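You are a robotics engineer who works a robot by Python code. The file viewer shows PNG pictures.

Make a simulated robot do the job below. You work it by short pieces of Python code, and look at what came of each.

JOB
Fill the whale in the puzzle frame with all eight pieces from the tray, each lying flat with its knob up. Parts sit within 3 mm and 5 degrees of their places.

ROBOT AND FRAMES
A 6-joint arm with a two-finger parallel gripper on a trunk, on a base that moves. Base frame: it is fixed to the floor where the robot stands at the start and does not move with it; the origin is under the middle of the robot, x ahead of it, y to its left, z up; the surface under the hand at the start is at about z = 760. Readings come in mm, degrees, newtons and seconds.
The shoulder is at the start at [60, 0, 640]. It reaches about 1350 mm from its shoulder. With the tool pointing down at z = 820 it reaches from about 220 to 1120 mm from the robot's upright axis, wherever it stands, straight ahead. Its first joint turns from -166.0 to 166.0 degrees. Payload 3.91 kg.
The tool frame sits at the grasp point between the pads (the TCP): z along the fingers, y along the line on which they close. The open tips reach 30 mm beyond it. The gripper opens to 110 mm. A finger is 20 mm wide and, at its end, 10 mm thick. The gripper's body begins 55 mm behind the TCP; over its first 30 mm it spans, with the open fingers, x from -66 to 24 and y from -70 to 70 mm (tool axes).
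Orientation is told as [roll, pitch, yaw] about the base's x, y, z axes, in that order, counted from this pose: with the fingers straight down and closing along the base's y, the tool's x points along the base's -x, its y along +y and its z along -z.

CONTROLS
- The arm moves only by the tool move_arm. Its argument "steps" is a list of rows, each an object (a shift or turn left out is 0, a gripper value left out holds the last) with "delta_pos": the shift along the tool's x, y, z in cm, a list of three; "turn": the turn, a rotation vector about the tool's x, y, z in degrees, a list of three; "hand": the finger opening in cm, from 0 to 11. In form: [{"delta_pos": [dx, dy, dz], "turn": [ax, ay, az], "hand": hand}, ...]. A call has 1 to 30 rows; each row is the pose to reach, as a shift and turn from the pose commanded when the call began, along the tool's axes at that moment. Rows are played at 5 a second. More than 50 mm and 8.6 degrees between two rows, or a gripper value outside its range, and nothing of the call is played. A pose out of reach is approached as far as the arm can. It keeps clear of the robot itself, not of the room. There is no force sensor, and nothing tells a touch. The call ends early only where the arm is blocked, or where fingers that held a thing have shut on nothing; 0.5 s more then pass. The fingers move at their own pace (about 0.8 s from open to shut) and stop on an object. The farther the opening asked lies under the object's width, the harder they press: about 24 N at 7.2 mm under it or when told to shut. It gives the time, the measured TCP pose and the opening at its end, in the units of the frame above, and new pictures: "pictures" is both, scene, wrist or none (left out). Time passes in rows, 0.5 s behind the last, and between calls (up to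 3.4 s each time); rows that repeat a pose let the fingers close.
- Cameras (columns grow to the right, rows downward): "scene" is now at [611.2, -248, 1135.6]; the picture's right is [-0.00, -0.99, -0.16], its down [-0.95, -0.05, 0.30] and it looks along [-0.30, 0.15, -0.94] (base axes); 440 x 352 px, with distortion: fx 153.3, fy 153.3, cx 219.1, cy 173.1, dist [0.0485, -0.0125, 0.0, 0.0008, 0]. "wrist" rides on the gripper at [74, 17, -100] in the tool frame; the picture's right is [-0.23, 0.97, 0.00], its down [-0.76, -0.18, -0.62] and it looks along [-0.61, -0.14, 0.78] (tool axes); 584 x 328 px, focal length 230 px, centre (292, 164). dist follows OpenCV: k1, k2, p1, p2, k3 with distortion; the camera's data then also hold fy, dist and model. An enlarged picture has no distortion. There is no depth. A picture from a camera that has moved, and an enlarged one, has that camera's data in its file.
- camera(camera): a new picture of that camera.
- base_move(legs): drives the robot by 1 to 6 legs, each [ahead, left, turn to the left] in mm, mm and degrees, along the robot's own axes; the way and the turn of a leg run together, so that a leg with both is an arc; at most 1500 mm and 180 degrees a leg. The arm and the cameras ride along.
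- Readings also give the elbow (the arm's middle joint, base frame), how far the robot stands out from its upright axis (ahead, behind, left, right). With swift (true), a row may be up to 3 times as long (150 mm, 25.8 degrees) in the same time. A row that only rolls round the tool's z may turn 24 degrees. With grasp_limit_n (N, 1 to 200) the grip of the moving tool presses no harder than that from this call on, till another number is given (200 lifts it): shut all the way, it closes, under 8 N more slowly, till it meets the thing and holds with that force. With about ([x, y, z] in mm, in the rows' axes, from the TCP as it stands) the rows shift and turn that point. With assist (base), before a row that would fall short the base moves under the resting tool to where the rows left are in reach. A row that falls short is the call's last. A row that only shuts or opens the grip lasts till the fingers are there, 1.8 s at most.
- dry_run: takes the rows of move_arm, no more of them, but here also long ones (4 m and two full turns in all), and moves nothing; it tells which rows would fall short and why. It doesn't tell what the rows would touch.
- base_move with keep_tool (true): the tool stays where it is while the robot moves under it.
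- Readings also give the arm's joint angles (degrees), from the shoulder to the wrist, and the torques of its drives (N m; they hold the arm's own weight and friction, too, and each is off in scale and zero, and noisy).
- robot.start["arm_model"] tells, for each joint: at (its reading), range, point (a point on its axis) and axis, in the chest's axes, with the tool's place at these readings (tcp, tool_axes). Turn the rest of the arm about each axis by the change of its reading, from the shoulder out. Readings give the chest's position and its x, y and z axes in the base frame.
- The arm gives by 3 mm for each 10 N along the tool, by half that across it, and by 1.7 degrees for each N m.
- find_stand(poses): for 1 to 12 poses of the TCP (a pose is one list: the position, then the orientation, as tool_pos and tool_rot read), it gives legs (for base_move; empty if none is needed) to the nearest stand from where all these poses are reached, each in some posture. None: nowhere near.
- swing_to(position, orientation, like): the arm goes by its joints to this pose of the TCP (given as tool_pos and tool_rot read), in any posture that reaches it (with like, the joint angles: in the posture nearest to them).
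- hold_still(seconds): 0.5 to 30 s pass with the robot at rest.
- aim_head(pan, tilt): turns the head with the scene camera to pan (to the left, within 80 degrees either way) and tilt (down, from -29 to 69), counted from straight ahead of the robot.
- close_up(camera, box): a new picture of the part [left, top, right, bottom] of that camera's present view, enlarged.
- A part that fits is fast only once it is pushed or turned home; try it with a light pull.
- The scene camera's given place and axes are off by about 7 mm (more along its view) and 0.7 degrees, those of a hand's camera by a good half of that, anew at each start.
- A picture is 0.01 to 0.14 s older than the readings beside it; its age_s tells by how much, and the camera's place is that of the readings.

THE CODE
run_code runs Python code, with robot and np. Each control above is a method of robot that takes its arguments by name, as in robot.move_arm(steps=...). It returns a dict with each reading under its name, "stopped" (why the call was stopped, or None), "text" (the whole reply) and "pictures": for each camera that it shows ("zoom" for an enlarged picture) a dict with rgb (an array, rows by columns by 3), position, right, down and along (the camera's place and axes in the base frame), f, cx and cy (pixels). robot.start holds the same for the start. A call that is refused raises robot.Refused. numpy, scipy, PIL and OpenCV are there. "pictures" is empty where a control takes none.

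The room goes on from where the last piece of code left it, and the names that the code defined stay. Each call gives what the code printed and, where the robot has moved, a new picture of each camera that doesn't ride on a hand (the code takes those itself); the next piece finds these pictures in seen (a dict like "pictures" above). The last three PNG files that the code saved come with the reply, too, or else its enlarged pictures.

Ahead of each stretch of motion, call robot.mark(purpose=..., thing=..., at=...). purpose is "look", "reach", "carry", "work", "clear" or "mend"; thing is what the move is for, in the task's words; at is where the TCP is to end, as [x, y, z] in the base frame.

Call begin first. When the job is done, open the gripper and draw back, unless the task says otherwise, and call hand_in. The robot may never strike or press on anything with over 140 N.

Request:
begin()

```text
The code runs in /workdir/runs/start0.
time: 0.0
tool_pos: [531.9, -263.8, 1105.7]
tool_rot: [0.1, 0.1, 0.0]
grip_width: 110.2
joint angles: [29.3, -5.0, 0.0, 91.7, 0.1, 93.2, -29.3]
joint torques: [-0.75, -18.7, -0.78, -19.91, 0.06, -0.12, 0.09]
elbow: [55.1, 3.5, 1234.7]
robot x, y, heading: [0.2, 1.5, 0.2]
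stands out: [649.0, 305.0, 305.0, 334.0]
chest position: [62.5, -2.0, 639.4]
chest axes: [[1.0, 0.0, -0.0024], [0.0, 1.0, 0.0008], [0.0024, -0.0008, 1.0]]
head pan, tilt: [9.1, 17.6]
at 0 s; pictures: scene
```

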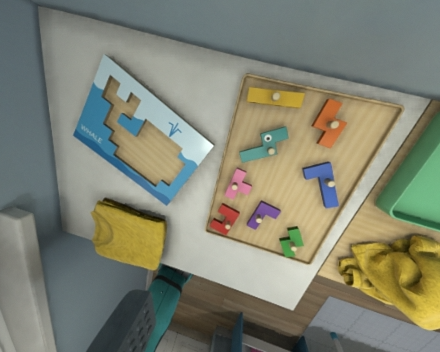

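```python
import pprint
s=robot.start
for k,v in s.items():
    if k!='pictures': print(k, v)
for k,v in s['pictures'].items():
    print(k,{a:b for a,b in v.items() if a!='rgb'})
from PIL import Image
w=robot.camera(camera='wrist')
print(w['text'])
W0=w['pictures']['wrist']
print({a:b for a,b in W0.items() if a!='rgb'})
Image.fromarray(W0['rgb']).resize((1168,656),Image.LANCZOS).save('w.png')
S0=s['pictures']['scene']
Image.fromarray(S0['rgb']).resize((1320,1056),Image.LANCZOS).save('s.png')
```

```text
stopped None
text time: 0.0
tool_pos: [531.9, -263.8, 1105.7]
tool_rot: [0.1, 0.1, 0.0]
grip_width: 110.2
joint angles: [29.3, -5.0, 0.0, 91.7, 0.1, 93.2, -29.3]
joint torques: [-0.75, -18.7, -0.78, -19.91, 0.06, -0.12, 0.09]
elbow: [55.1, 3.5, 1234.7]
robot x, y, heading: [0.2, 1.5, 0.2]
stands out: [649.0, 305.0, 305.0, 334.0]
chest position: [62.5, -2.0, 639.4]
chest axes: [[1.0, 0.0, -0.0024], [0.0, 1.0, 0.0008], [0.0024, -0.0008, 1.0]]
head pan, tilt: [9.1, 17.6]
time 0.0
tool_pos [531.9, -263.8, 1105.7]
tool_rot [0.1, 0.1, 0.0]
grip_width 110.2
joint angles [29.3, -5.0, 0.0, 91.7, 0.1, 93.2, -29.3]
joint torques [-0.75, -18.7, -0.78, -19.91, 0.06, -0.12, 0.09]
elbow [55.1, 3.5, 1234.7]
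robot x, y, heading [0.2, 1.5, 0.2]
stands out [649.0, 305.0, 305.0, 334.0]
chest position [62.5, -2.0, 639.4]
chest axes [[1.0, 0.0, -0.0024], [0.0, 1.0, 0.0008], [0.0024, -0.0008, 1.0]]
head pan, tilt [9.1, 17.6]
arm_model {'at': [29.28, -5.03, 0.0, 91.7, 0.05, 93.24, -29.26], 'range': [[-164.0, 164.0], [-84.0, 118.0], [0.0, 0.0], [2.0, 147.0], [-164.0, 164.0], [-115.0, 115.0], [-172.0, 172.0]], 'point': [[-1.2, 0.4, -149.3], [-1.5, 0.5, 0.7], [-15.5, 8.3, 177.8], [-8.1, 3.9, 595.2], [141.9, -80.3, 652.0], [465.9, -262.0, 674.4], [466.2, -262.0, 604.4]], 'axis': [[0.0024, -0.0008, -1.0], [0.4891, 0.8722, 0.0005], [0.0, 0.0, 0.0], [0.4891, 0.8722, 0.0005], [0.8706, -0.4883, 0.0604], [0.4891, 0.8722, 0.0014], [0.0042, -0.0008, -1.0]], 'slides': [False, False, False, False, False, False, False], 'tcp': [466.7, -262.1, 469.4], 'tool_axes': [[-1.0, 0.0003, -0.0042], [0.0003, 1.0, -0.0008], [0.0042, -0.0008, -1.0]]}
scene {'position': array([ 611.2, -248. , 1135.6]), 'right': array([-4.000e-04, -9.873e-01, -1.587e-01]), 'down': array([-0.9531, -0.0477,  0.299 ]), 'along': array([-0.3028,  0.1514, -0.941 ]), 'f': 153.3, 'cx': 219.1, 'cy': 173.1, 'fy': 153.3, 'dist': array([ 0.0485, -0.0125,  0.    ,  0.0008,  0.    ]), 'model': 'radial', 'age_s': 0.048}
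wrist {'position': array([ 458.7, -247.9, 1205. ]), 'right': array([0.2291, 0.9734, 0.0013]), 'down': array([ 0.7614, -0.1801,  0.6228]), 'along': array([ 0.6065, -0.1417, -0.7823]), 'f': 230.4, 'cx': 292.0, 'cy': 164.0, 'age_s': 0.037}
taken
{'position': array([ 458.7, -247.9, 1205. ]), 'right': array([0.2291, 0.9734, 0.0013]), 'down': array([ 0.7614, -0.1801,  0.6228]), 'along': array([ 0.6065, -0.1417, -0.7823]), 'f': 230.4, 'cx': 292.0, 'cy': 164.0, 'age_s': 0.037}
at 0 s; pictures: w.png, s.png
```

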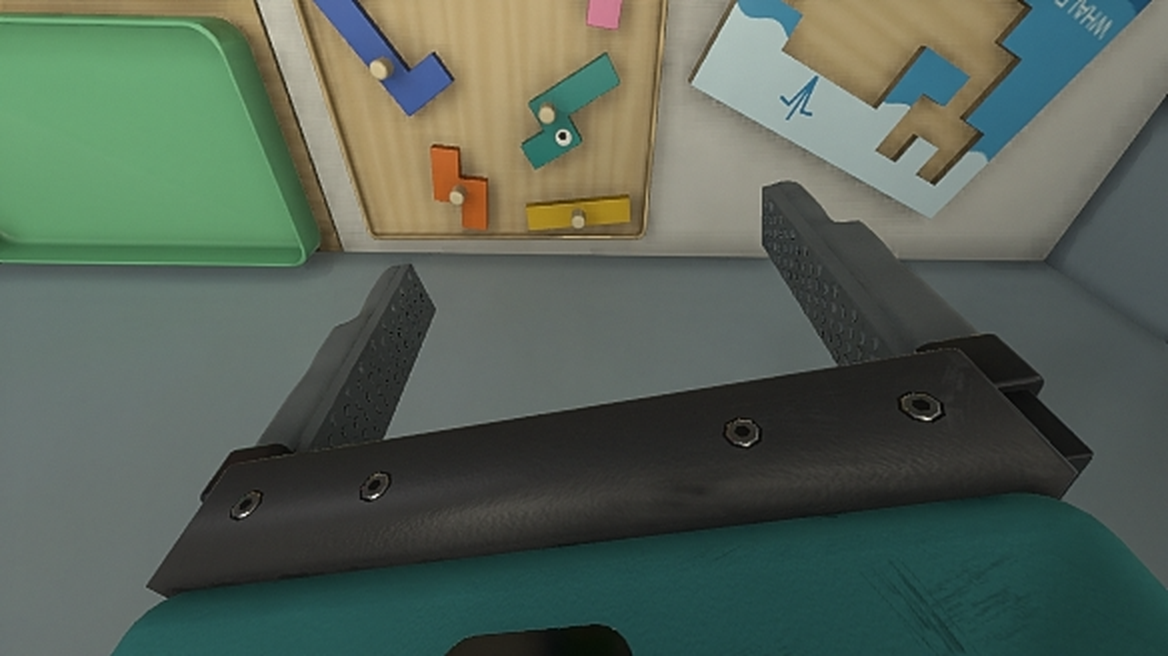

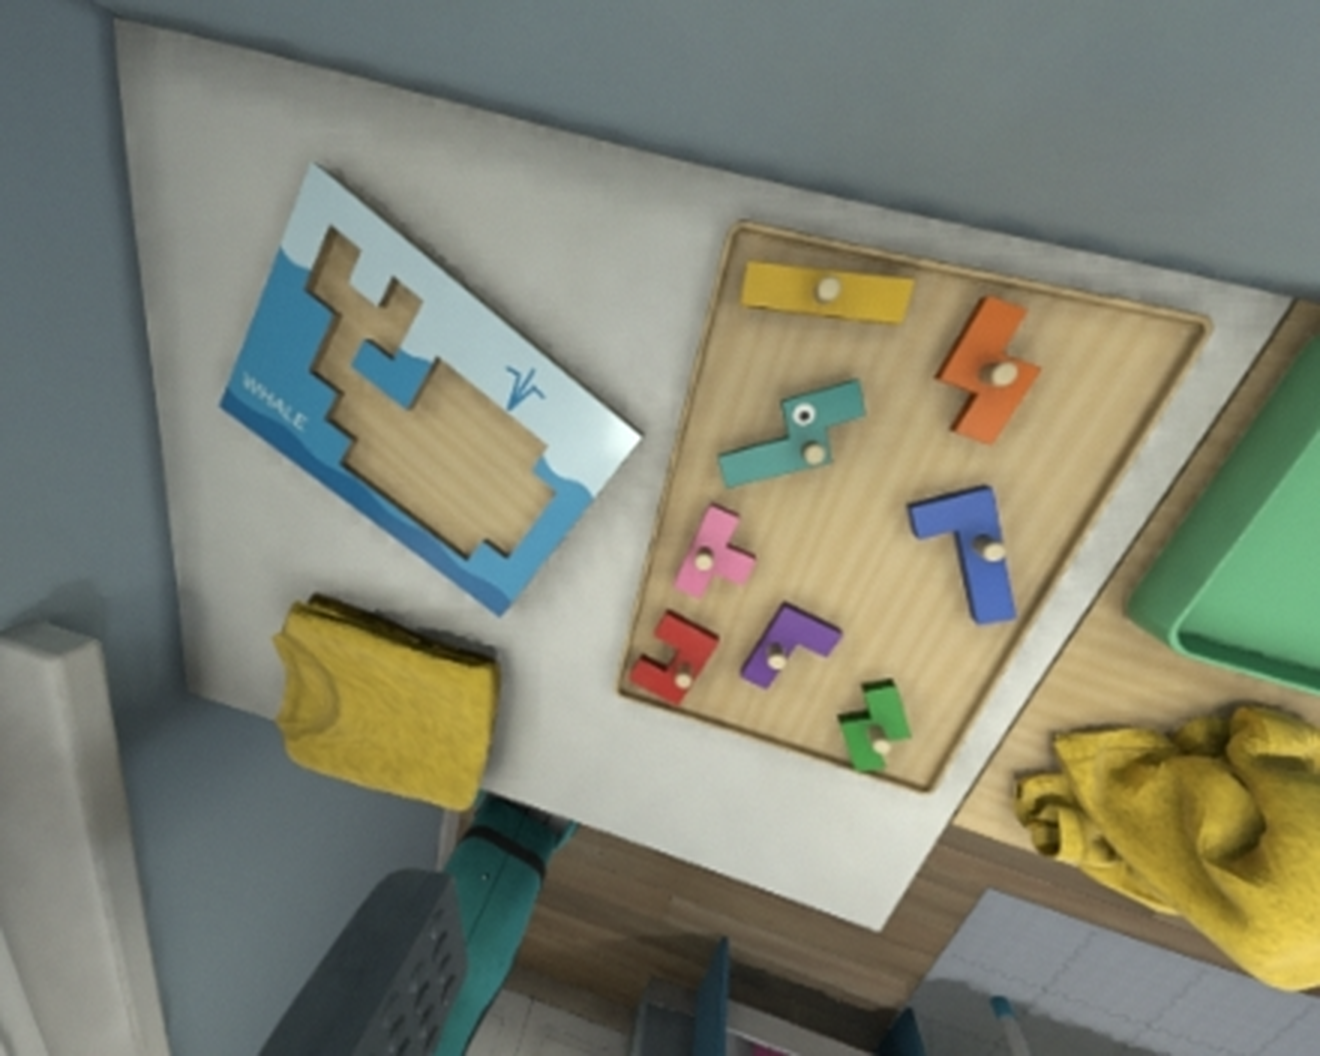

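```python
def cu(cam,box,name=None):
    r=robot.close_up(camera=cam,box=box)
    p=r['pictures']['zoom']
    if name: Image.fromarray(p['rgb']).save(name)
    return p
Z1=cu('scene',[60,40,230,215],'z1.png')
print({a:b for a,b in Z1.items() if a!='rgb'},Z1['rgb'].shape)
Z2=cu('scene',[195,60,415,275],'z2.png')
print({a:b for a,b in Z2.items() if a!='rgb'},Z2['rgb'].shape)
```

```text
{'position': array([ 611.2, -248. , 1135.6]), 'right': array([-4.000e-04, -9.873e-01, -1.587e-01]), 'down': array([-0.9531, -0.0477,  0.299 ]), 'along': array([-0.3028,  0.1514, -0.941 ]), 'f': 314.1, 'cx': 366.2, 'cy': 265.1, 'age_s': 0.048} (351, 440, 3)
{'position': array([ 611.2, -248. , 1135.6]), 'right': array([-4.000e-04, -9.873e-01, -1.587e-01]), 'down': array([-0.9531, -0.0477,  0.299 ]), 'along': array([-0.3028,  0.1514, -0.941 ]), 'f': 255.4, 'cx': 84.2, 'cy': 184.1, 'age_s': 0.048} (351, 440, 3)
at 0 s; pictures: z1.png, z2.png
```

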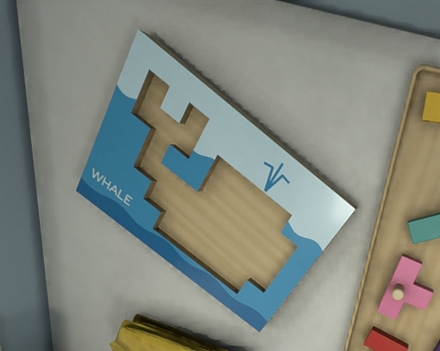

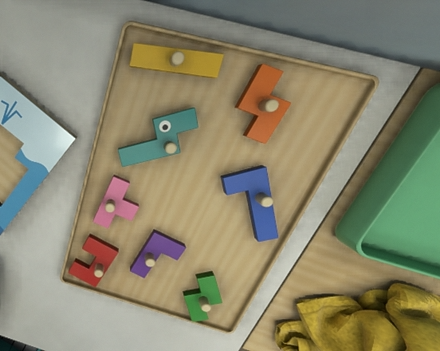

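```python
import cv2
def proj(p,P):
    P=np.asarray(P,float); d=P-p['position']
    x=d@p['right']; y=d@p['down']; z=d@p['along']
    x=x/z;y=y/z
    if 'dist' in p and p['dist'] is not None:
        k1,k2,p1,p2,k3=p['dist']; r2=x*x+y*y; c=1+k1*r2+k2*r2*r2+k3*r2**3
        x,y=x*c+2*p1*x*y+p2*(r2+2*x*x), y*c+p1*(r2+2*y*y)+2*p2*x*y
    return np.stack([p['f']*x+p['cx'],p.get('fy',p['f'])*y+p['cy']],-1),z
def ray(p,uv):
    uv=np.asarray(uv,float)
    x=(uv[...,0]-p['cx'])/p['f']; y=(uv[...,1]-p['cy'])/p.get('fy',p['f'])
    if 'dist' in p:
        q=cv2.undistortPoints(np.stack([x,y],-1).reshape(-1,1,2),np.eye(3),np.array(p['dist'])).reshape(uv.shape); x=q[...,0];y=q[...,1]
    return x[...,None]*p['right']+y[...,None]*p['down']+p['along']
def back(p,uv,z):
    d=ray(p,uv); t=(z-p['position'][2])/d[...,2]
    return p['position']+t[...,None]*d
def tiles(cam,box,zoom=6):
    W,H=(440,352) if cam=='scene' else (584,328)
    tw,th=W/zoom,H/zoom
    l,t,r,b=box
    nx=max(1,int(np.ceil((r-l-tw)/(tw*0.85)))+1); ny=max(1,int(np.ceil((b-t-th)/(th*0.85)))+1)
    out=[]
    for y in np.linspace(t,max(t,b-th),ny):
        for x in np.linspace(l,max(l,r-tw),nx):
            out.append(cu(cam,[float(x),float(y),float(min(W,x+tw)),float(min(H,y+th))]))
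    return out
def ortho(ps,xr,yr,z,res):
    # up = +x, right = -y
    xs=np.arange(xr[1],xr[0],-res); ys=np.arange(yr[1],yr[0],-res)
    X,Y=np.meshgrid(xs,ys,indexing='ij'); P=np.stack([X,Y,np.full_like(X,z)],-1)
    return sample(ps,P)
def sample(ps,P):
    acc=np.zeros(P.shape[:2]+(3,),np.float32); wt=np.zeros(P.shape[:2],np.float32)
    for p in ps:
        uv,zz=proj(p,P); h,w=p['rgb'].shape[:2]
        u=uv[...,0].astype(np.float32)-PC;v=uv[...,1].astype(np.float32)-PC
        ww=np.clip(np.minimum(np.minimum(u,w-1-u),np.minimum(v,h-1-v)),0,30)*(zz>0)
        if ww.max()==0: continue
        im=cv2.remap(p['rgb'],u,v,cv2.INTER_LINEAR)
        acc+=im*ww[...,None]; wt+=ww
    return (acc/np.maximum(wt,1e-6)[...,None]).astype(np.uint8)
PC=0.5
import time
t=time.time()
TS0=tiles('scene',[60,40,415,275])
print(len(TS0),time.time()-t,[ (round(p['f']),p['rgb'].shape) for p in TS0[:6]])
O=ortho(TS0,(150,720),(-560,350),775,0.6)
Image.fromarray(O).save('o.png')
```

```text
30 9.445404291152954 [(943, (351, 440, 3)), (941, (351, 440, 3)), (932, (351, 440, 3)), (939, (351, 440, 3)), (942, (351, 440, 3)), (949, (351, 440, 3))]
at 0 s; pictures: o.png
```

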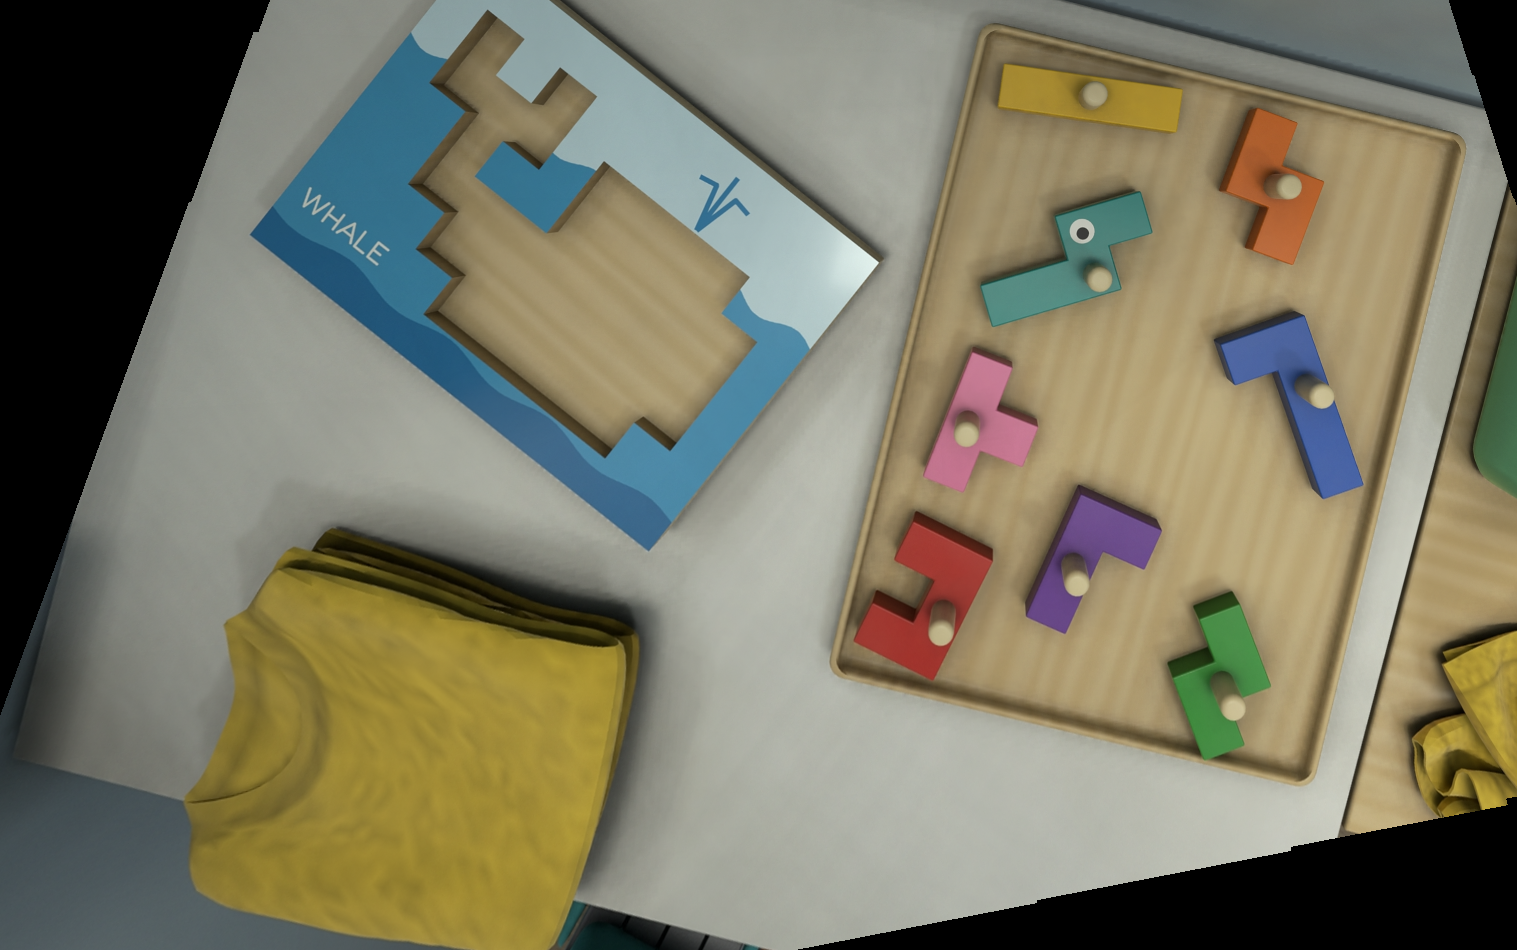

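```python
rowsW={0:[0,2],1:[0,1,2,4,5,6,7],2:[1,4,5,6,7,8],3:range(1,9),4:range(2,9),5:range(3,8)}
WH={(r,c) for r,cs in rowsW.items() for c in cs}
PCS={'yellow':[(0,0),(0,1),(0,2),(0,3)],
'orange':[(0,0),(1,0),(1,1),(2,1)],
'green':[(0,1),(1,1),(1,0),(2,0)],
'teal':[(1,0),(1,1),(1,2),(0,2),(0,3)],
'pink':[(0,0),(1,0),(2,0),(1,1)],
'blue':[(0,0),(0,1),(1,1),(2,1),(3,1)],
'purple':[(0,0),(0,1),(1,0),(2,0)],
'red':[(0,0),(0,1),(1,1),(2,1),(2,0)]}
KN={'yellow':(0,1.5),'orange':(1,.5),'green':(1,.5),'teal':(1,2),'pink':(1,0),'blue':(1,1),'purple':(1,0),'red':(1,1)}
def rot(c,k):
    r,cc=c
    for _ in range(k): r,cc=-cc,r   # CCW seen from above
    return (r,cc)
sols=[]
def solve(free,left,cur):
    if not left: sols.append(dict(cur)); return
    t=min(free)
    for n in left:
        seen_=set()
        for k in range(4):
            cs=[rot(c,k) for c in PCS[n]]; m=min(cs); off=(t[0]-m[0],t[1]-m[1])
            S=frozenset((a+off[0],b+off[1]) for a,b in cs)
            if S in seen_: continue
            seen_.add(S)
            if S<=free:
                kn=rot(KN[n],k)
                cur[n]=(k,(kn[0]+off[0],kn[1]+off[1]),S); solve(free-S,[x for x in left if x!=n],cur); del cur[n]
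solve(frozenset(WH),list(PCS),{})
L={'yellow':'Y','orange':'O','green':'G','teal':'T','pink':'K','blue':'B','purple':'P','red':'R'}
for s_ in sols:
    g=[['.']*9 for _ in range(6)]
    for n,(k,kn,S) in s_.items():
        for r,c in S: g[r][c]=L[n]
    print('\n'.join(' '.join(r) for r in g)); print({n:v[:2] for n,v in s_.items()}); print()
def mosaic(ts,f=None):
    p0=ts[0]; f=f or np.mean([p['f'] for p in ts])
    x0=min(-p['cx']/p['f'] for p in ts); x1=max((p['rgb'].shape[1]-p['cx'])/p['f'] for p in ts)
    y0=min(-p['cy']/p['f'] for p in ts); y1=max((p['rgb'].shape[0]-p['cy'])/p['f'] for p in ts)
    W=int((x1-x0)*f);H=int((y1-y0)*f)
    m={k:np.array(p0[k]) for k in('position','right','down','along')}; m.update(f=f,cx=-x0*f,cy=-y0*f)
    acc=np.zeros((H,W,3),np.float32); wt=np.zeros((H,W),np.float32)
    for p in ts:
        h,w=p['rgb'].shape[:2]
        u=((np.arange(W)+PC-m['cx'])/f*p['f']+p['cx']-PC).astype(np.float32); v=((np.arange(H)+PC-m['cy'])/f*p['f']+p['cy']-PC).astype(np.float32)
        iu=np.where((u>0)&(u<w-1))[0]; iv=np.where((v>0)&(v<h-1))[0]
        U,V=np.meshgrid(u[iu],v[iv])
        ww=np.clip(np.minimum(np.minimum(U,w-1-U),np.minimum(V,h-1-V)),0,30)
        sl=(slice(iv[0],iv[-1]+1),slice(iu[0],iu[-1]+1))
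        acc[sl]+=cv2.remap(p['rgb'],U,V,cv2.INTER_CUBIC)*ww[...,None]; wt[sl]+=ww
    m['rgb']=np.clip(acc/np.maximum(wt,1e-6)[...,None],0,255).astype(np.uint8)
    return m
MS0=mosaic(TS0)
TW0=tiles('wrist',[130,0,584,190])
print([(p['f'],p['cx'],p['cy'],p['rgb'].shape) for p in TW0[:7]])
MW0=mosaic(TW0)
print(MS0['rgb'].shape,MW0['rgb'].shape)
Image.fromarray(MW0['rgb']).save('mw.png');Image.fromarray(MS0['rgb']).save('ms.png')
```

```text
R . R . . . . . .
R R R . B B Y T .
. O . . G B Y T T
. O O G G B Y P T
. . O G K B Y P T
. . . K K K P P .
{'red': (3, (1, 1)), 'blue': (0, (2, 5)), 'yellow': (1, (2.5, 6)), 'teal': (1, (2, 8)), 'orange': (0, (3, 1.5)), 'green': (0, (3, 3.5)), 'purple': (2, (4, 7)), 'pink': (1, (5, 4))}

[(1381.7, 971.7, 983.4, (328, 584, 3)), (1381.6, 543.8, 983.3, (328, 584, 3)), (1381.7, 116.0, 983.4, (328, 584, 3)), (1381.7, -311.5, 983.4, (328, 584, 3)), (1381.6, -739.3, 983.3, (328, 584, 3)), (1381.7, -1166.9, 983.4, (328, 584, 3)), (1381.7, 971.7, 713.0, (328, 584, 3))]
(1404, 2093, 3) (1139, 2722, 3)
at 0 s; pictures: none, as the robot has not moved
```

View /workdir/runs/start0/mw.png

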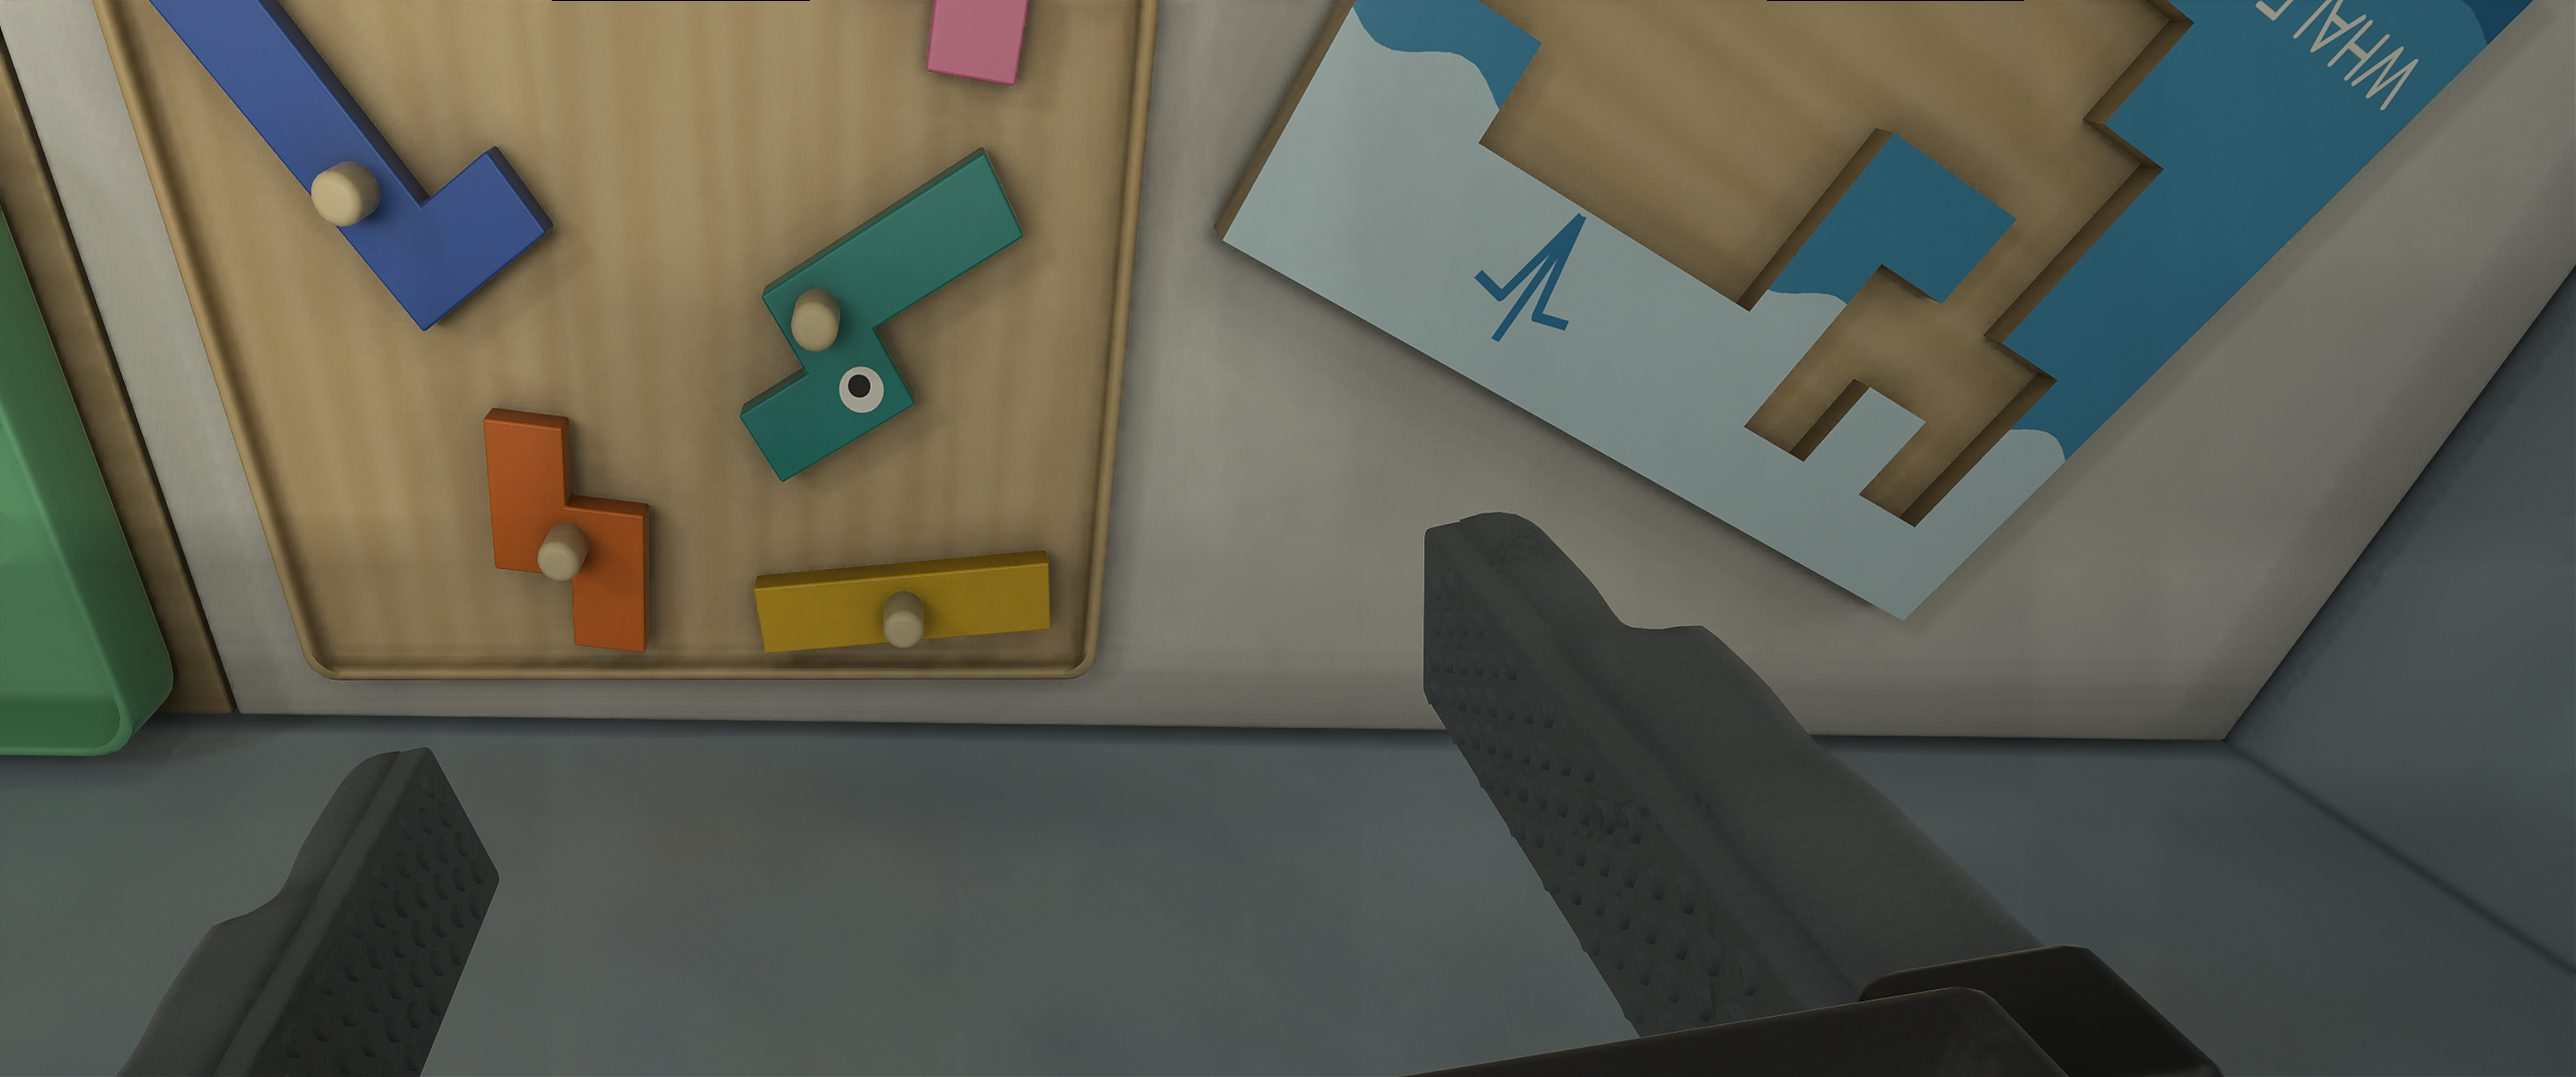

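View /workdir/runs/start0/ms.png

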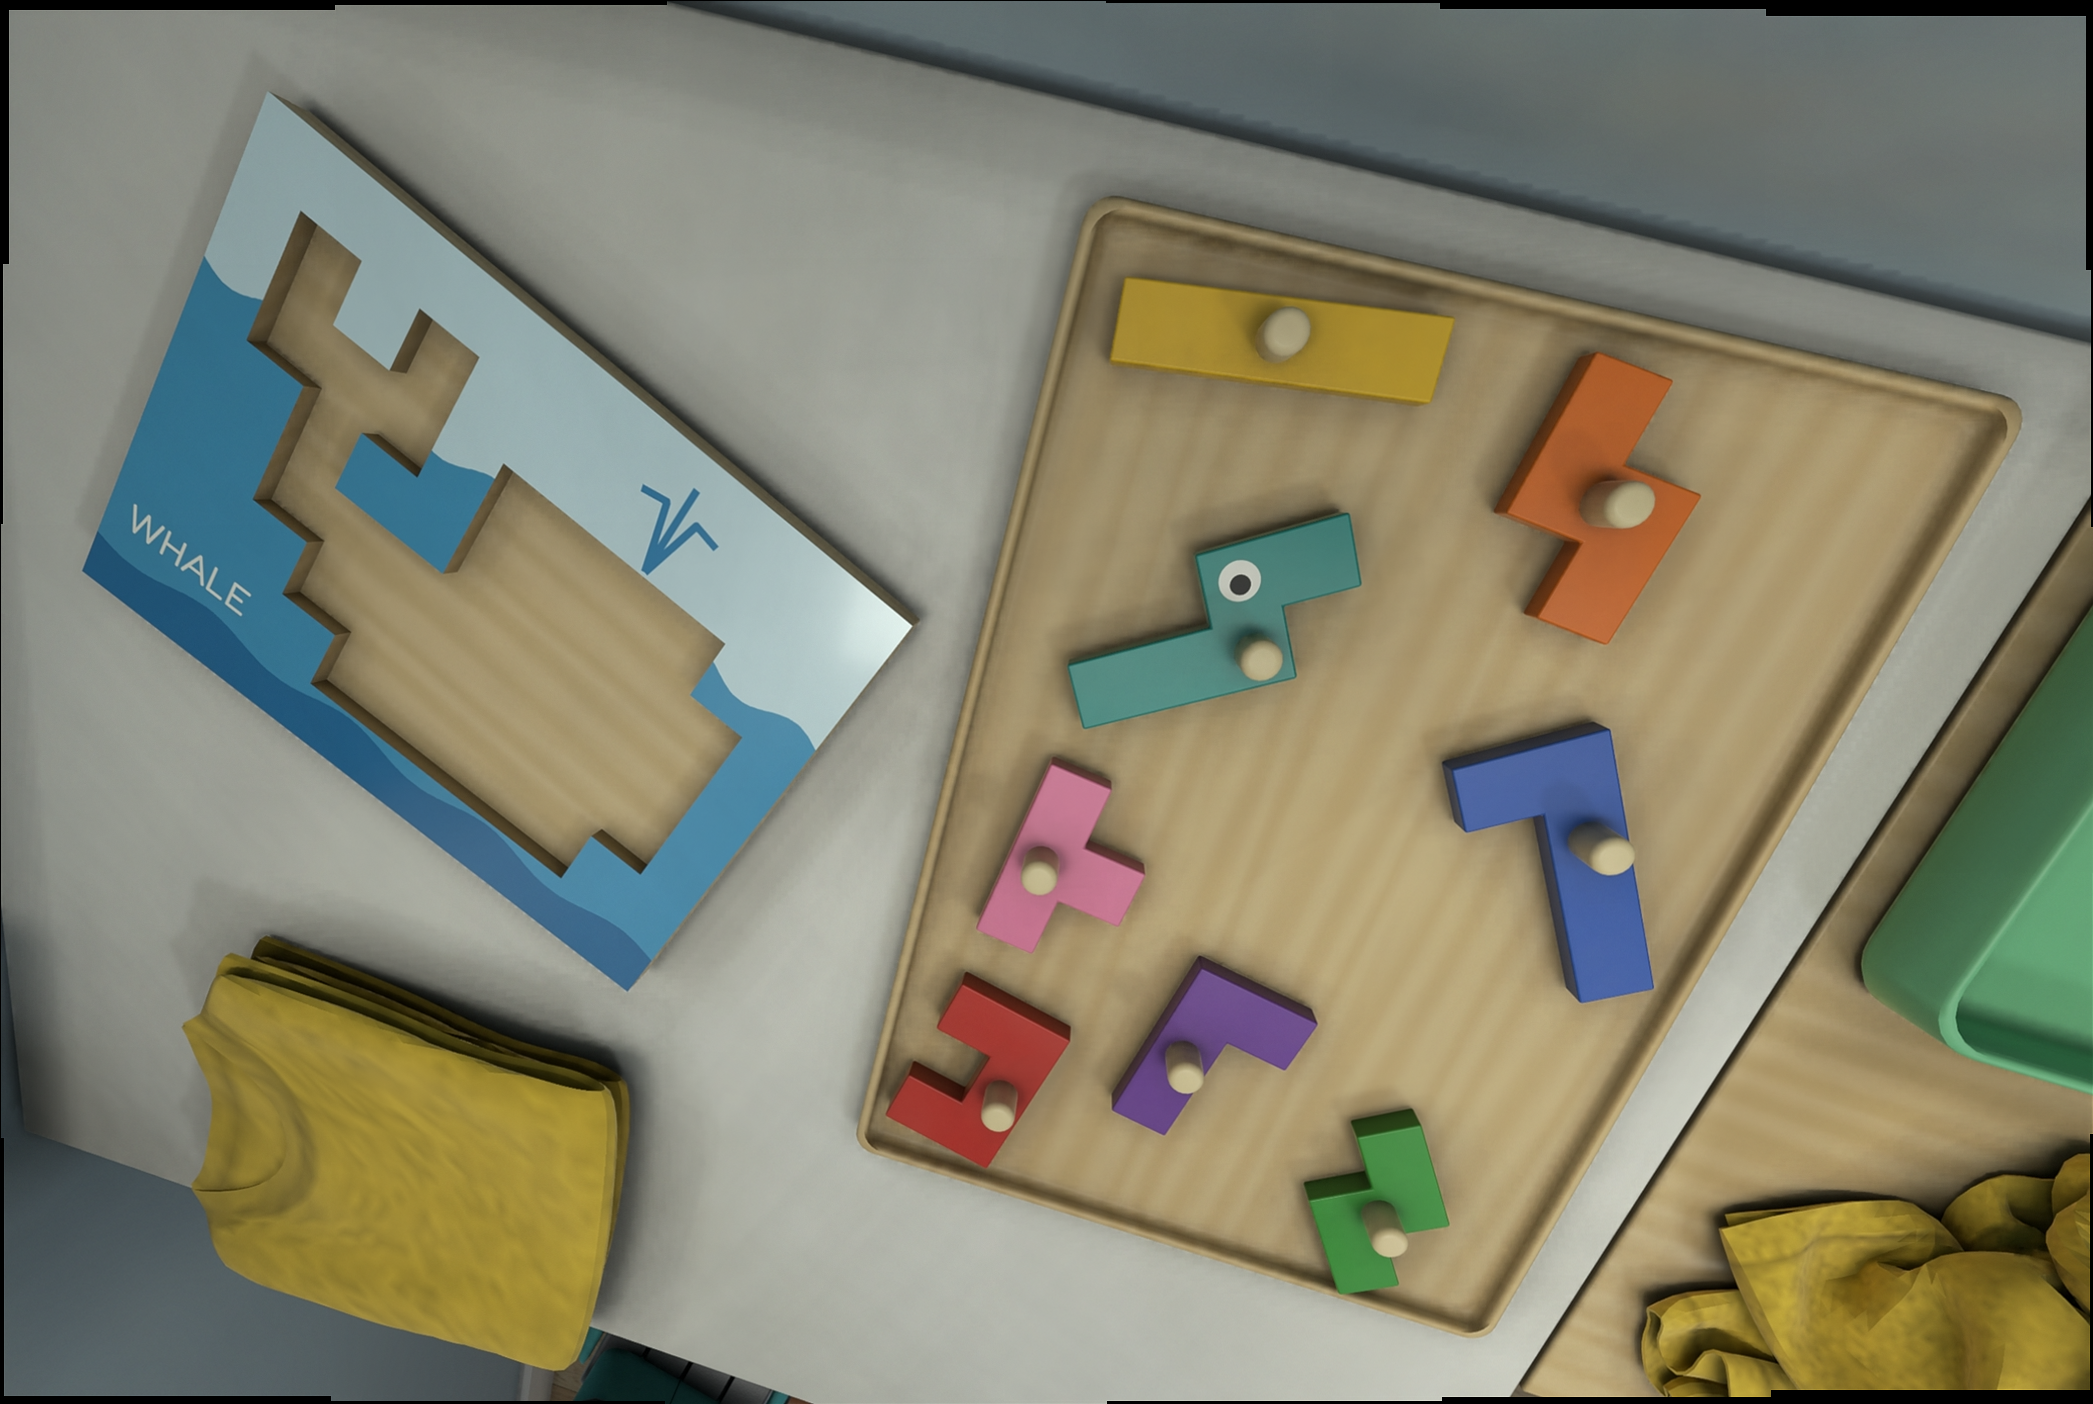

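```python
from scipy.spatial.transform import Rotation as Rt
from scipy.optimize import least_squares
from scipy.ndimage import map_coordinates, gaussian_filter1d
SOL=sols[0]
R0=np.diag([-1.,1,-1])
def Rtool(rpy): return Rt.from_euler('xyz',rpy,degrees=True).as_matrix()@R0
def Rz(a): a=np.radians(a); return np.array([[np.cos(a),-np.sin(a),0],[np.sin(a),np.cos(a),0],[0,0,1]])
def outline(cells):
    # CCW polygon in (u=col, v=-row) cell-centre units, and outward corner offsets
    cs={(c,-r) for r,c in cells}; E={}
    for x,y in cs:
        if (x,y-1) not in cs: E[(x-.5,y-.5)]=(x+.5,y-.5)
        if (x+1,y) not in cs: E[(x+.5,y-.5)]=(x+.5,y+.5)
        if (x,y+1) not in cs: E[(x+.5,y+.5)]=(x-.5,y+.5)
        if (x-1,y) not in cs: E[(x-.5,y+.5)]=(x-.5,y-.5)
    p=min(E); pts=[p]
    while E[pts[-1]]!=p: pts.append(E[pts[-1]])
    pts=np.array(pts); a=pts-np.roll(pts,1,0); b=np.roll(pts,-1,0)-pts
    k=np.abs(a-b).sum(1)>0
    n=lambda d:np.stack([d[:,1],-d[:,0]],1)
    return pts[k],(n(a)+n(b))[k]
OUT={n:outline(c) for n,c in PCS.items()}
OUT={n:(o[0]-np.array([KN[n][1],-KN[n][0]]),o[1]) for n,o in OUT.items()}
fo=outline(WH); OUT['frame']=(fo[0]-np.array([4,-2.5]),fo[1])
man={'frame':[(301,211),(362,261),(333,324),(390,371),(419,308),(480,357),(418,477),(361,433),(335,488),(444,574),(503,463),(725,644),(690,694),(742,737),(641,874),(593,837),(562,878),(310,684),(335,634),(283,593),(308,543),(253,499),(304,386),(246,340)],
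'yellow':[(1126,279),(1454,318),(1430,401),(1111,359)],
'orange':[(1597,353),(1672,381),(1625,466),(1700,495),(1607,643),(1537,616),(1582,541),(1508,512)],
'teal':[(1197,556),(1349,515),(1361,584),(1282,605),(1295,677),(1084,728),(1069,666),(1212,629)],
'pink':[(1051,765),(1110,789),(1084,848),(1144,874),(1120,925),(1058,901),(1033,952),(977,929)],
'blue':[(1453,770),(1609,731),(1653,989),(1581,1002),(1546,813),(1467,831)],
'purple':[(1201,969),(1316,1024),(1286,1069),(1227,1044),(1165,1134),(1113,1109)],
'red':[(964,986),(1069,1040),(987,1166),(886,1114),(911,1076),(964,1102),(992,1057),(938,1028)],
'green':[(1358,1135),(1420,1124),(1449,1225),(1385,1237),(1398,1284),(1339,1294),(1309,1198),(1373,1187)]}
th0={'frame':-128,'yellow':-98,'orange':-110,'teal':-74,'pink':-112,'blue':-70,'purple':-115,'red':-115,'green':-70}
INIT={}
for n,uv in man.items():
    Q=back(MS0,np.array(uv,float),775)[:,:2]
    def mod(x): return (OUT[n][0]*x[3]+OUT[n][1]*x[4])@Rz(x[2])[:2,:2].T+x[:2]
    x=np.array([0,0,th0[n],27.5,0]); x[:2]=Q.mean(0)-mod(x).mean(0)
    idx=np.argmin(np.linalg.norm(Q[:,None]-mod(x)[None],axis=2),1)
    r=least_squares(lambda x:(mod(x)[idx]-Q).ravel(),x); INIT[n]=r.x
    print(n,np.round(r.x,2),round(np.std(r.fun),2),len(set(idx))==len(idx))
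sc=2722/2576
manw={'frame':[(1915,527),(1859,495),(1926,423),(1870,388),(1804,462),(1744,427),(1882,264),(1942,303),(2016,220),(1895,132),(1749,311),(1479,143),(1541,43),(2057,380),(2002,343),(2163,169),(2105,124),(2194,22)],
'yellow':[(755,590),(1048,564),(1049,628),(765,652)],
'orange':[(484,420),(563,429),(566,506),(645,517),(644,652),(575,645),(496,568)],
'teal':[(763,297),(983,153),(1021,236),(875,328),(913,404),(782,482),(740,417),(808,373)],
'blue':[(424,331),(546,231),(492,152),(423,207)]}
CW={}
for n,uv in manw.items():
    uv=np.array(uv,float)*sc
    Q=back(MW0,uv,775)[:,:2]
    def mod(x): return (OUT[n][0]*x[3]+OUT[n][1]*x[4])@Rz(x[2])[:2,:2].T+x[:2]
    x=INIT[n]
    idx=np.argmin(np.linalg.norm(Q[:,None]-mod(x)[None],axis=2),1); CW[n]=(idx,uv)
    r=least_squares(lambda x:(mod(x)[idx]-Q).ravel(),x)
    print('W',n,np.round(r.x,2),round(np.std(r.fun),2),len(set(idx))==len(idx))
x=INIT['frame']
print((back(MS0,np.array([(268,92),(913,625),(627,991),(82,570)],float),775)[:,:2]-x[:2])@Rz(x[2])[:2,:2])
print('wall',back(S0,np.array([(115,18),(1290,297),(187,690),(880,930)],float)/3,760))
Rt0=Rtool(s['tool_rot'])
for p in (S0,W0): print((p['position']-s['tool_pos'])@Rt0, np.round(np.array([p['right'],p['down'],p['along']])@Rt0,3))
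```

```text
frame [ 5.7122e+02  1.1370e+01 -1.2840e+02  2.7780e+01  2.6000e-01] 0.26 True
yellow [ 661.63 -303.84  -98.02   27.46   -1.11] 0.09 True
orange [ 6.0861e+02 -4.1471e+02 -1.1062e+02  2.7020e+01 -6.0000e-01] 0.22 True
teal [ 555.41 -306.55  -73.8    27.42   -1.09] 0.15 True
pink [ 467.01 -230.49 -111.07   27.11   -0.73] 0.29 True
blue [ 488.79 -433.4   -70.85   27.37   -1.09] 0.19 True
purple [ 381.98 -293.8  -114.04   26.92   -0.63] 0.39 True
red [ 353.93 -215.99 -116.4    26.98   -0.89] 0.36 True
green [ 311.59 -382.67  -69.51   27.29   -0.59] 0.31 True
W frame [ 569.79    7.21 -128.13   28.43   -0.89] 8.33 False
W yellow [ -554.98  -128.98   -97.99   845.24 -1639.54] 8.39 False
W orange [ 6.0054e+02 -4.0308e+02 -1.1041e+02  2.5650e+01 -4.4000e-01] 0.2 True
W teal [ 550.12 -300.8   -73.46   25.74   -0.65] 0.28 True
W blue [ 486.41 -421.18  -71.15   26.64   -1.24] 0.31 True
[[-152.76600203  110.850032  ]
 [ 152.91133515  110.90507021]
 [ 151.99562165 -111.08698674]
 [-153.42760774 -110.60774348]]
wall [[ 853.90057487  213.51104168  760.        ]
 [ 650.84192253 -574.90370448  760.        ]
 [ 254.25181292  367.04987726  760.        ]
 [  53.37675876 -421.8632221   760.        ]]
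[-79.2476939   15.85240274 -30.01073706] [[ 0.    -0.988  0.157]
 [ 0.954 -0.047 -0.297]
 [ 0.301  0.15   0.942]]
[ 73.37319962  16.07306365 -99.14418895] [[-0.229  0.973 -0.   ]
 [-0.76  -0.179 -0.624]
 [-0.608 -0.143  0.781]]
at 0 s; pictures: none, as the robot has not moved
```

```python
def crop(m,box,k=1):
    im=Image.fromarray(m['rgb']).crop(box); return im.resize((int(im.width*k),int(im.height*k)),Image.BICUBIC)
a=crop(MS0,(870,940,1340,1190),3); a.save('a.png')
b=crop(MW0,(480,400,1150,720),2); b.save('b.png')
MSall=mosaic(tiles('scene',[0,0,440,352],3))
Image.fromarray(MSall['rgb']).save('c.png')
```

```text
at 0 s; pictures: a.png, b.png, c.png
```

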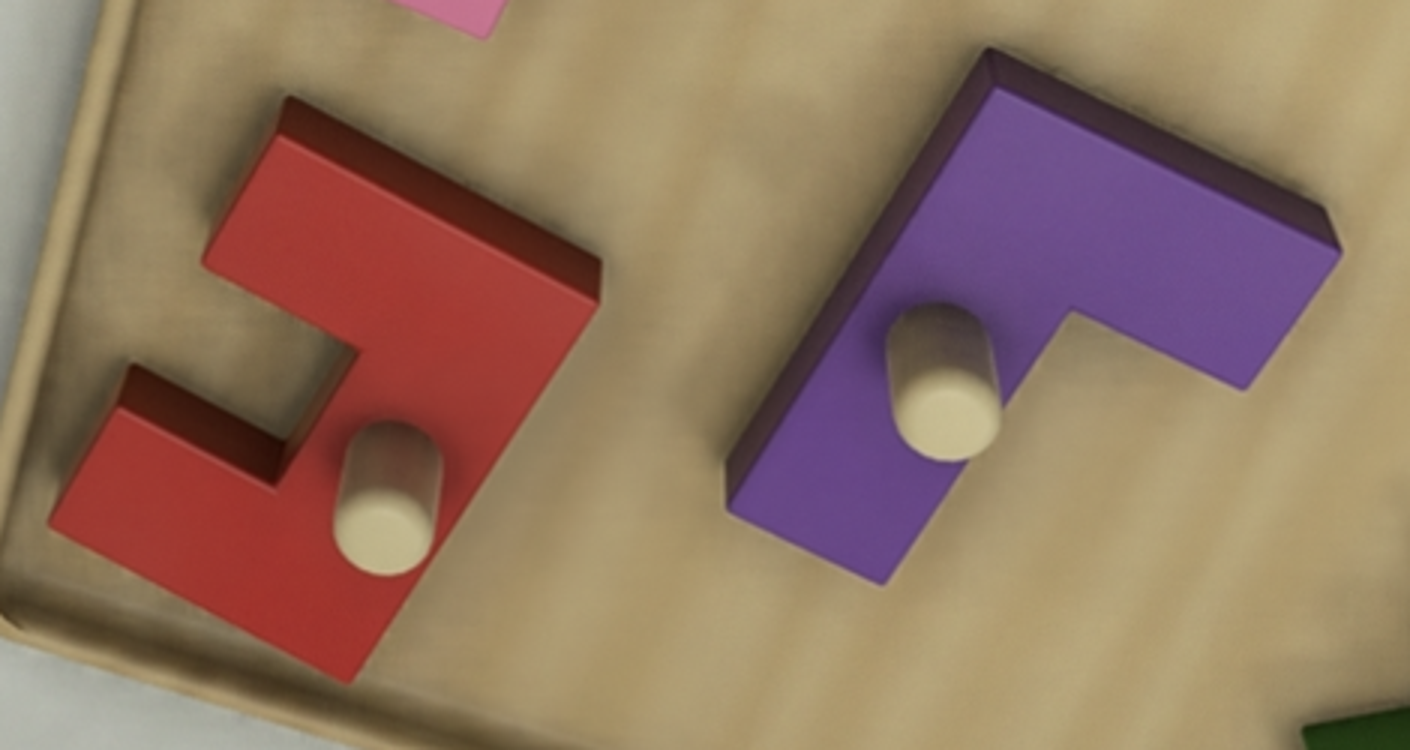

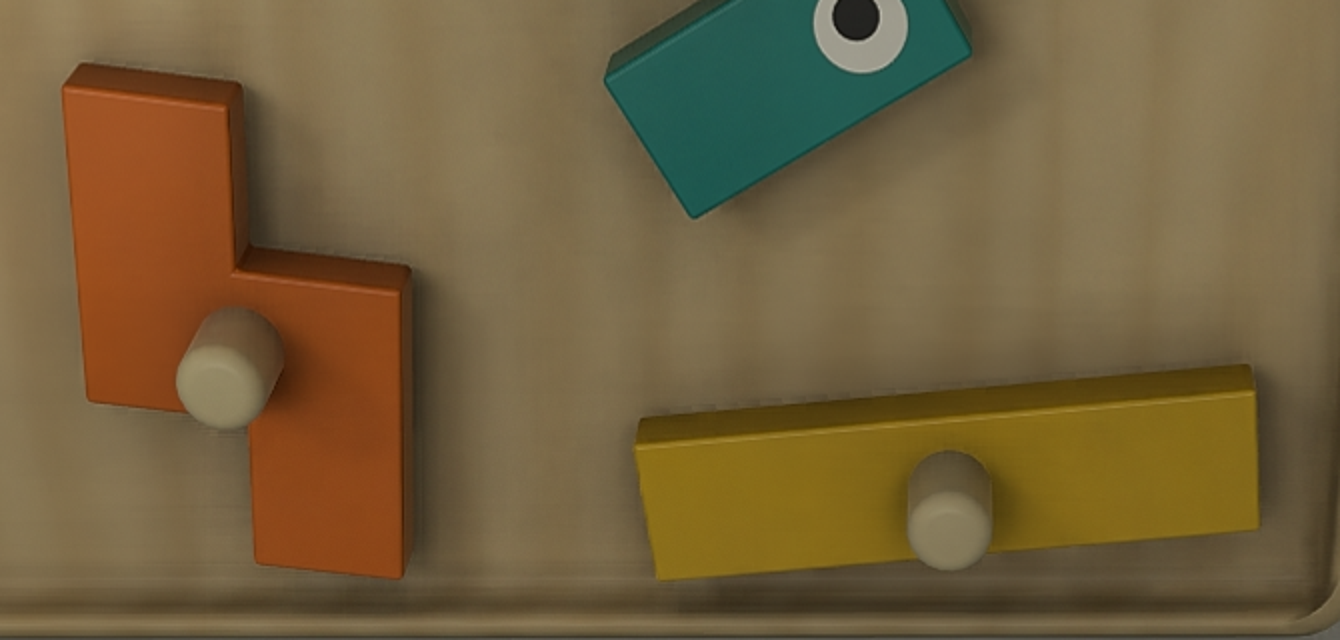

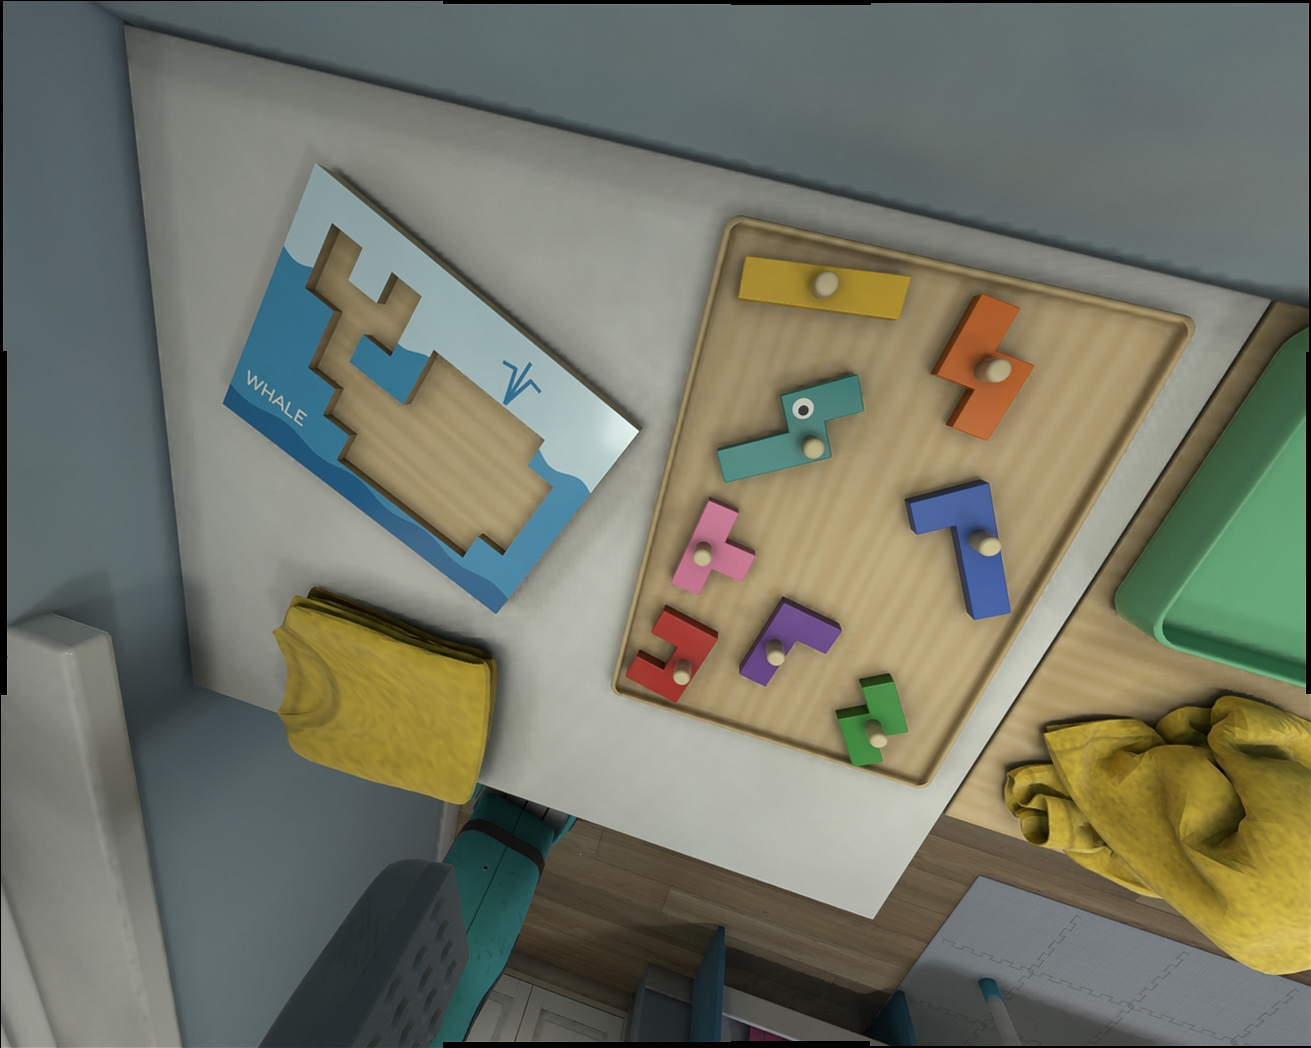

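```python
def hsv(rgb): return cv2.cvtColor(np.ascontiguousarray(rgb,dtype=np.float32).reshape(-1,1,3)/255,cv2.COLOR_RGB2HSV).reshape(np.shape(rgb))
for n,uv in dict(yellow=(1180,320),orange=(1610,410),teal=(1120,680),pink=(1070,810),blue=(1600,940),purple=(1240,1010),red=(1010,1030),green=(1400,1170),wood=(1400,700),woodsh=(965,1070),redside=(940,1080),pinkside=(1085,772),grside=(1390,1120),purside=(1250,985),knob=(1260,660),sky=(600,420),sea=(200,400),table=(700,300),hole=(500,700),wall=(440,775)).items():
    c=MS0['rgb'][uv[1],uv[0]]; print(n,c,np.round(hsv(c),2))
for n,uv in dict(yellow=(820,620),yside=(850,575),orange=(520,470),teal=(950,220),pink=(980,40),blue=(440,260),wood=(700,200),sky=(1350,200),sea=(2200,200),table=(1250,400),hole=(1700,150)).items():
    c=MW0['rgb'][int(uv[1]*sc),int(uv[0]*sc)]; print('W',n,c,np.round(hsv(c),2))
```

```text
yellow [165 137  50] [45.39  0.7   0.65]
orange [173  94  45] [22.97  0.74  0.68]
teal [ 87 139 130] [169.62   0.37   0.55]
pink [199 123 147] [341.05   0.38   0.78]
blue [ 72  99 163] [222.2    0.56   0.64]
purple [110  80 140] [270.     0.43   0.55]
red [163  60  51] [4.82 0.69 0.64]
green [ 75 143  74] [119.13   0.48   0.56]
wood [170 151 109] [41.31  0.36  0.67]
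woodsh [101  89  65] [40.    0.36  0.4 ]
redside [58 24 14] [13.64  0.76  0.23]
pinkside [81 54 46] [13.71  0.43  0.32]
grside [38 59 21] [93.16  0.64  0.23]
purside [62 45 51] [3.3882e+02 2.7000e-01 2.4000e-01]
knob [186 177 140] [48.26  0.25  0.73]
sky [152 173 175] [1.8522e+02 1.3000e-01 6.9000e-01]
sea [ 52 110 136] [198.57   0.62   0.53]
table [155 158 149] [8.0e+01 6.0e-02 6.2e-01]
hole [166 151 114] [42.69  0.31  0.65]
wall [77 65 40] [40.54  0.48  0.3 ]
W yellow [136 107  24] [44.46  0.82  0.53]
W yside [83 64 15] [43.24  0.82  0.33]
W orange [156  79  33] [22.44  0.79  0.61]
W teal [ 53 105  94] [167.31   0.5    0.41]
W pink [170 102 117] [346.76   0.4    0.67]
W blue [ 56  77 126] [222.     0.56   0.49]
W wood [152 134  93] [41.69  0.39  0.6 ]
W sky [134 148 143] [1.5857e+02 9.0000e-02 5.8000e-01]
W sea [ 40  88 108] [197.65   0.63   0.42]
W table [136 133 121] [48.    0.11  0.53]
W hole [125 109  75] [40.8   0.4   0.49]
at 0 s; pictures: none, as the robot has not moved
```

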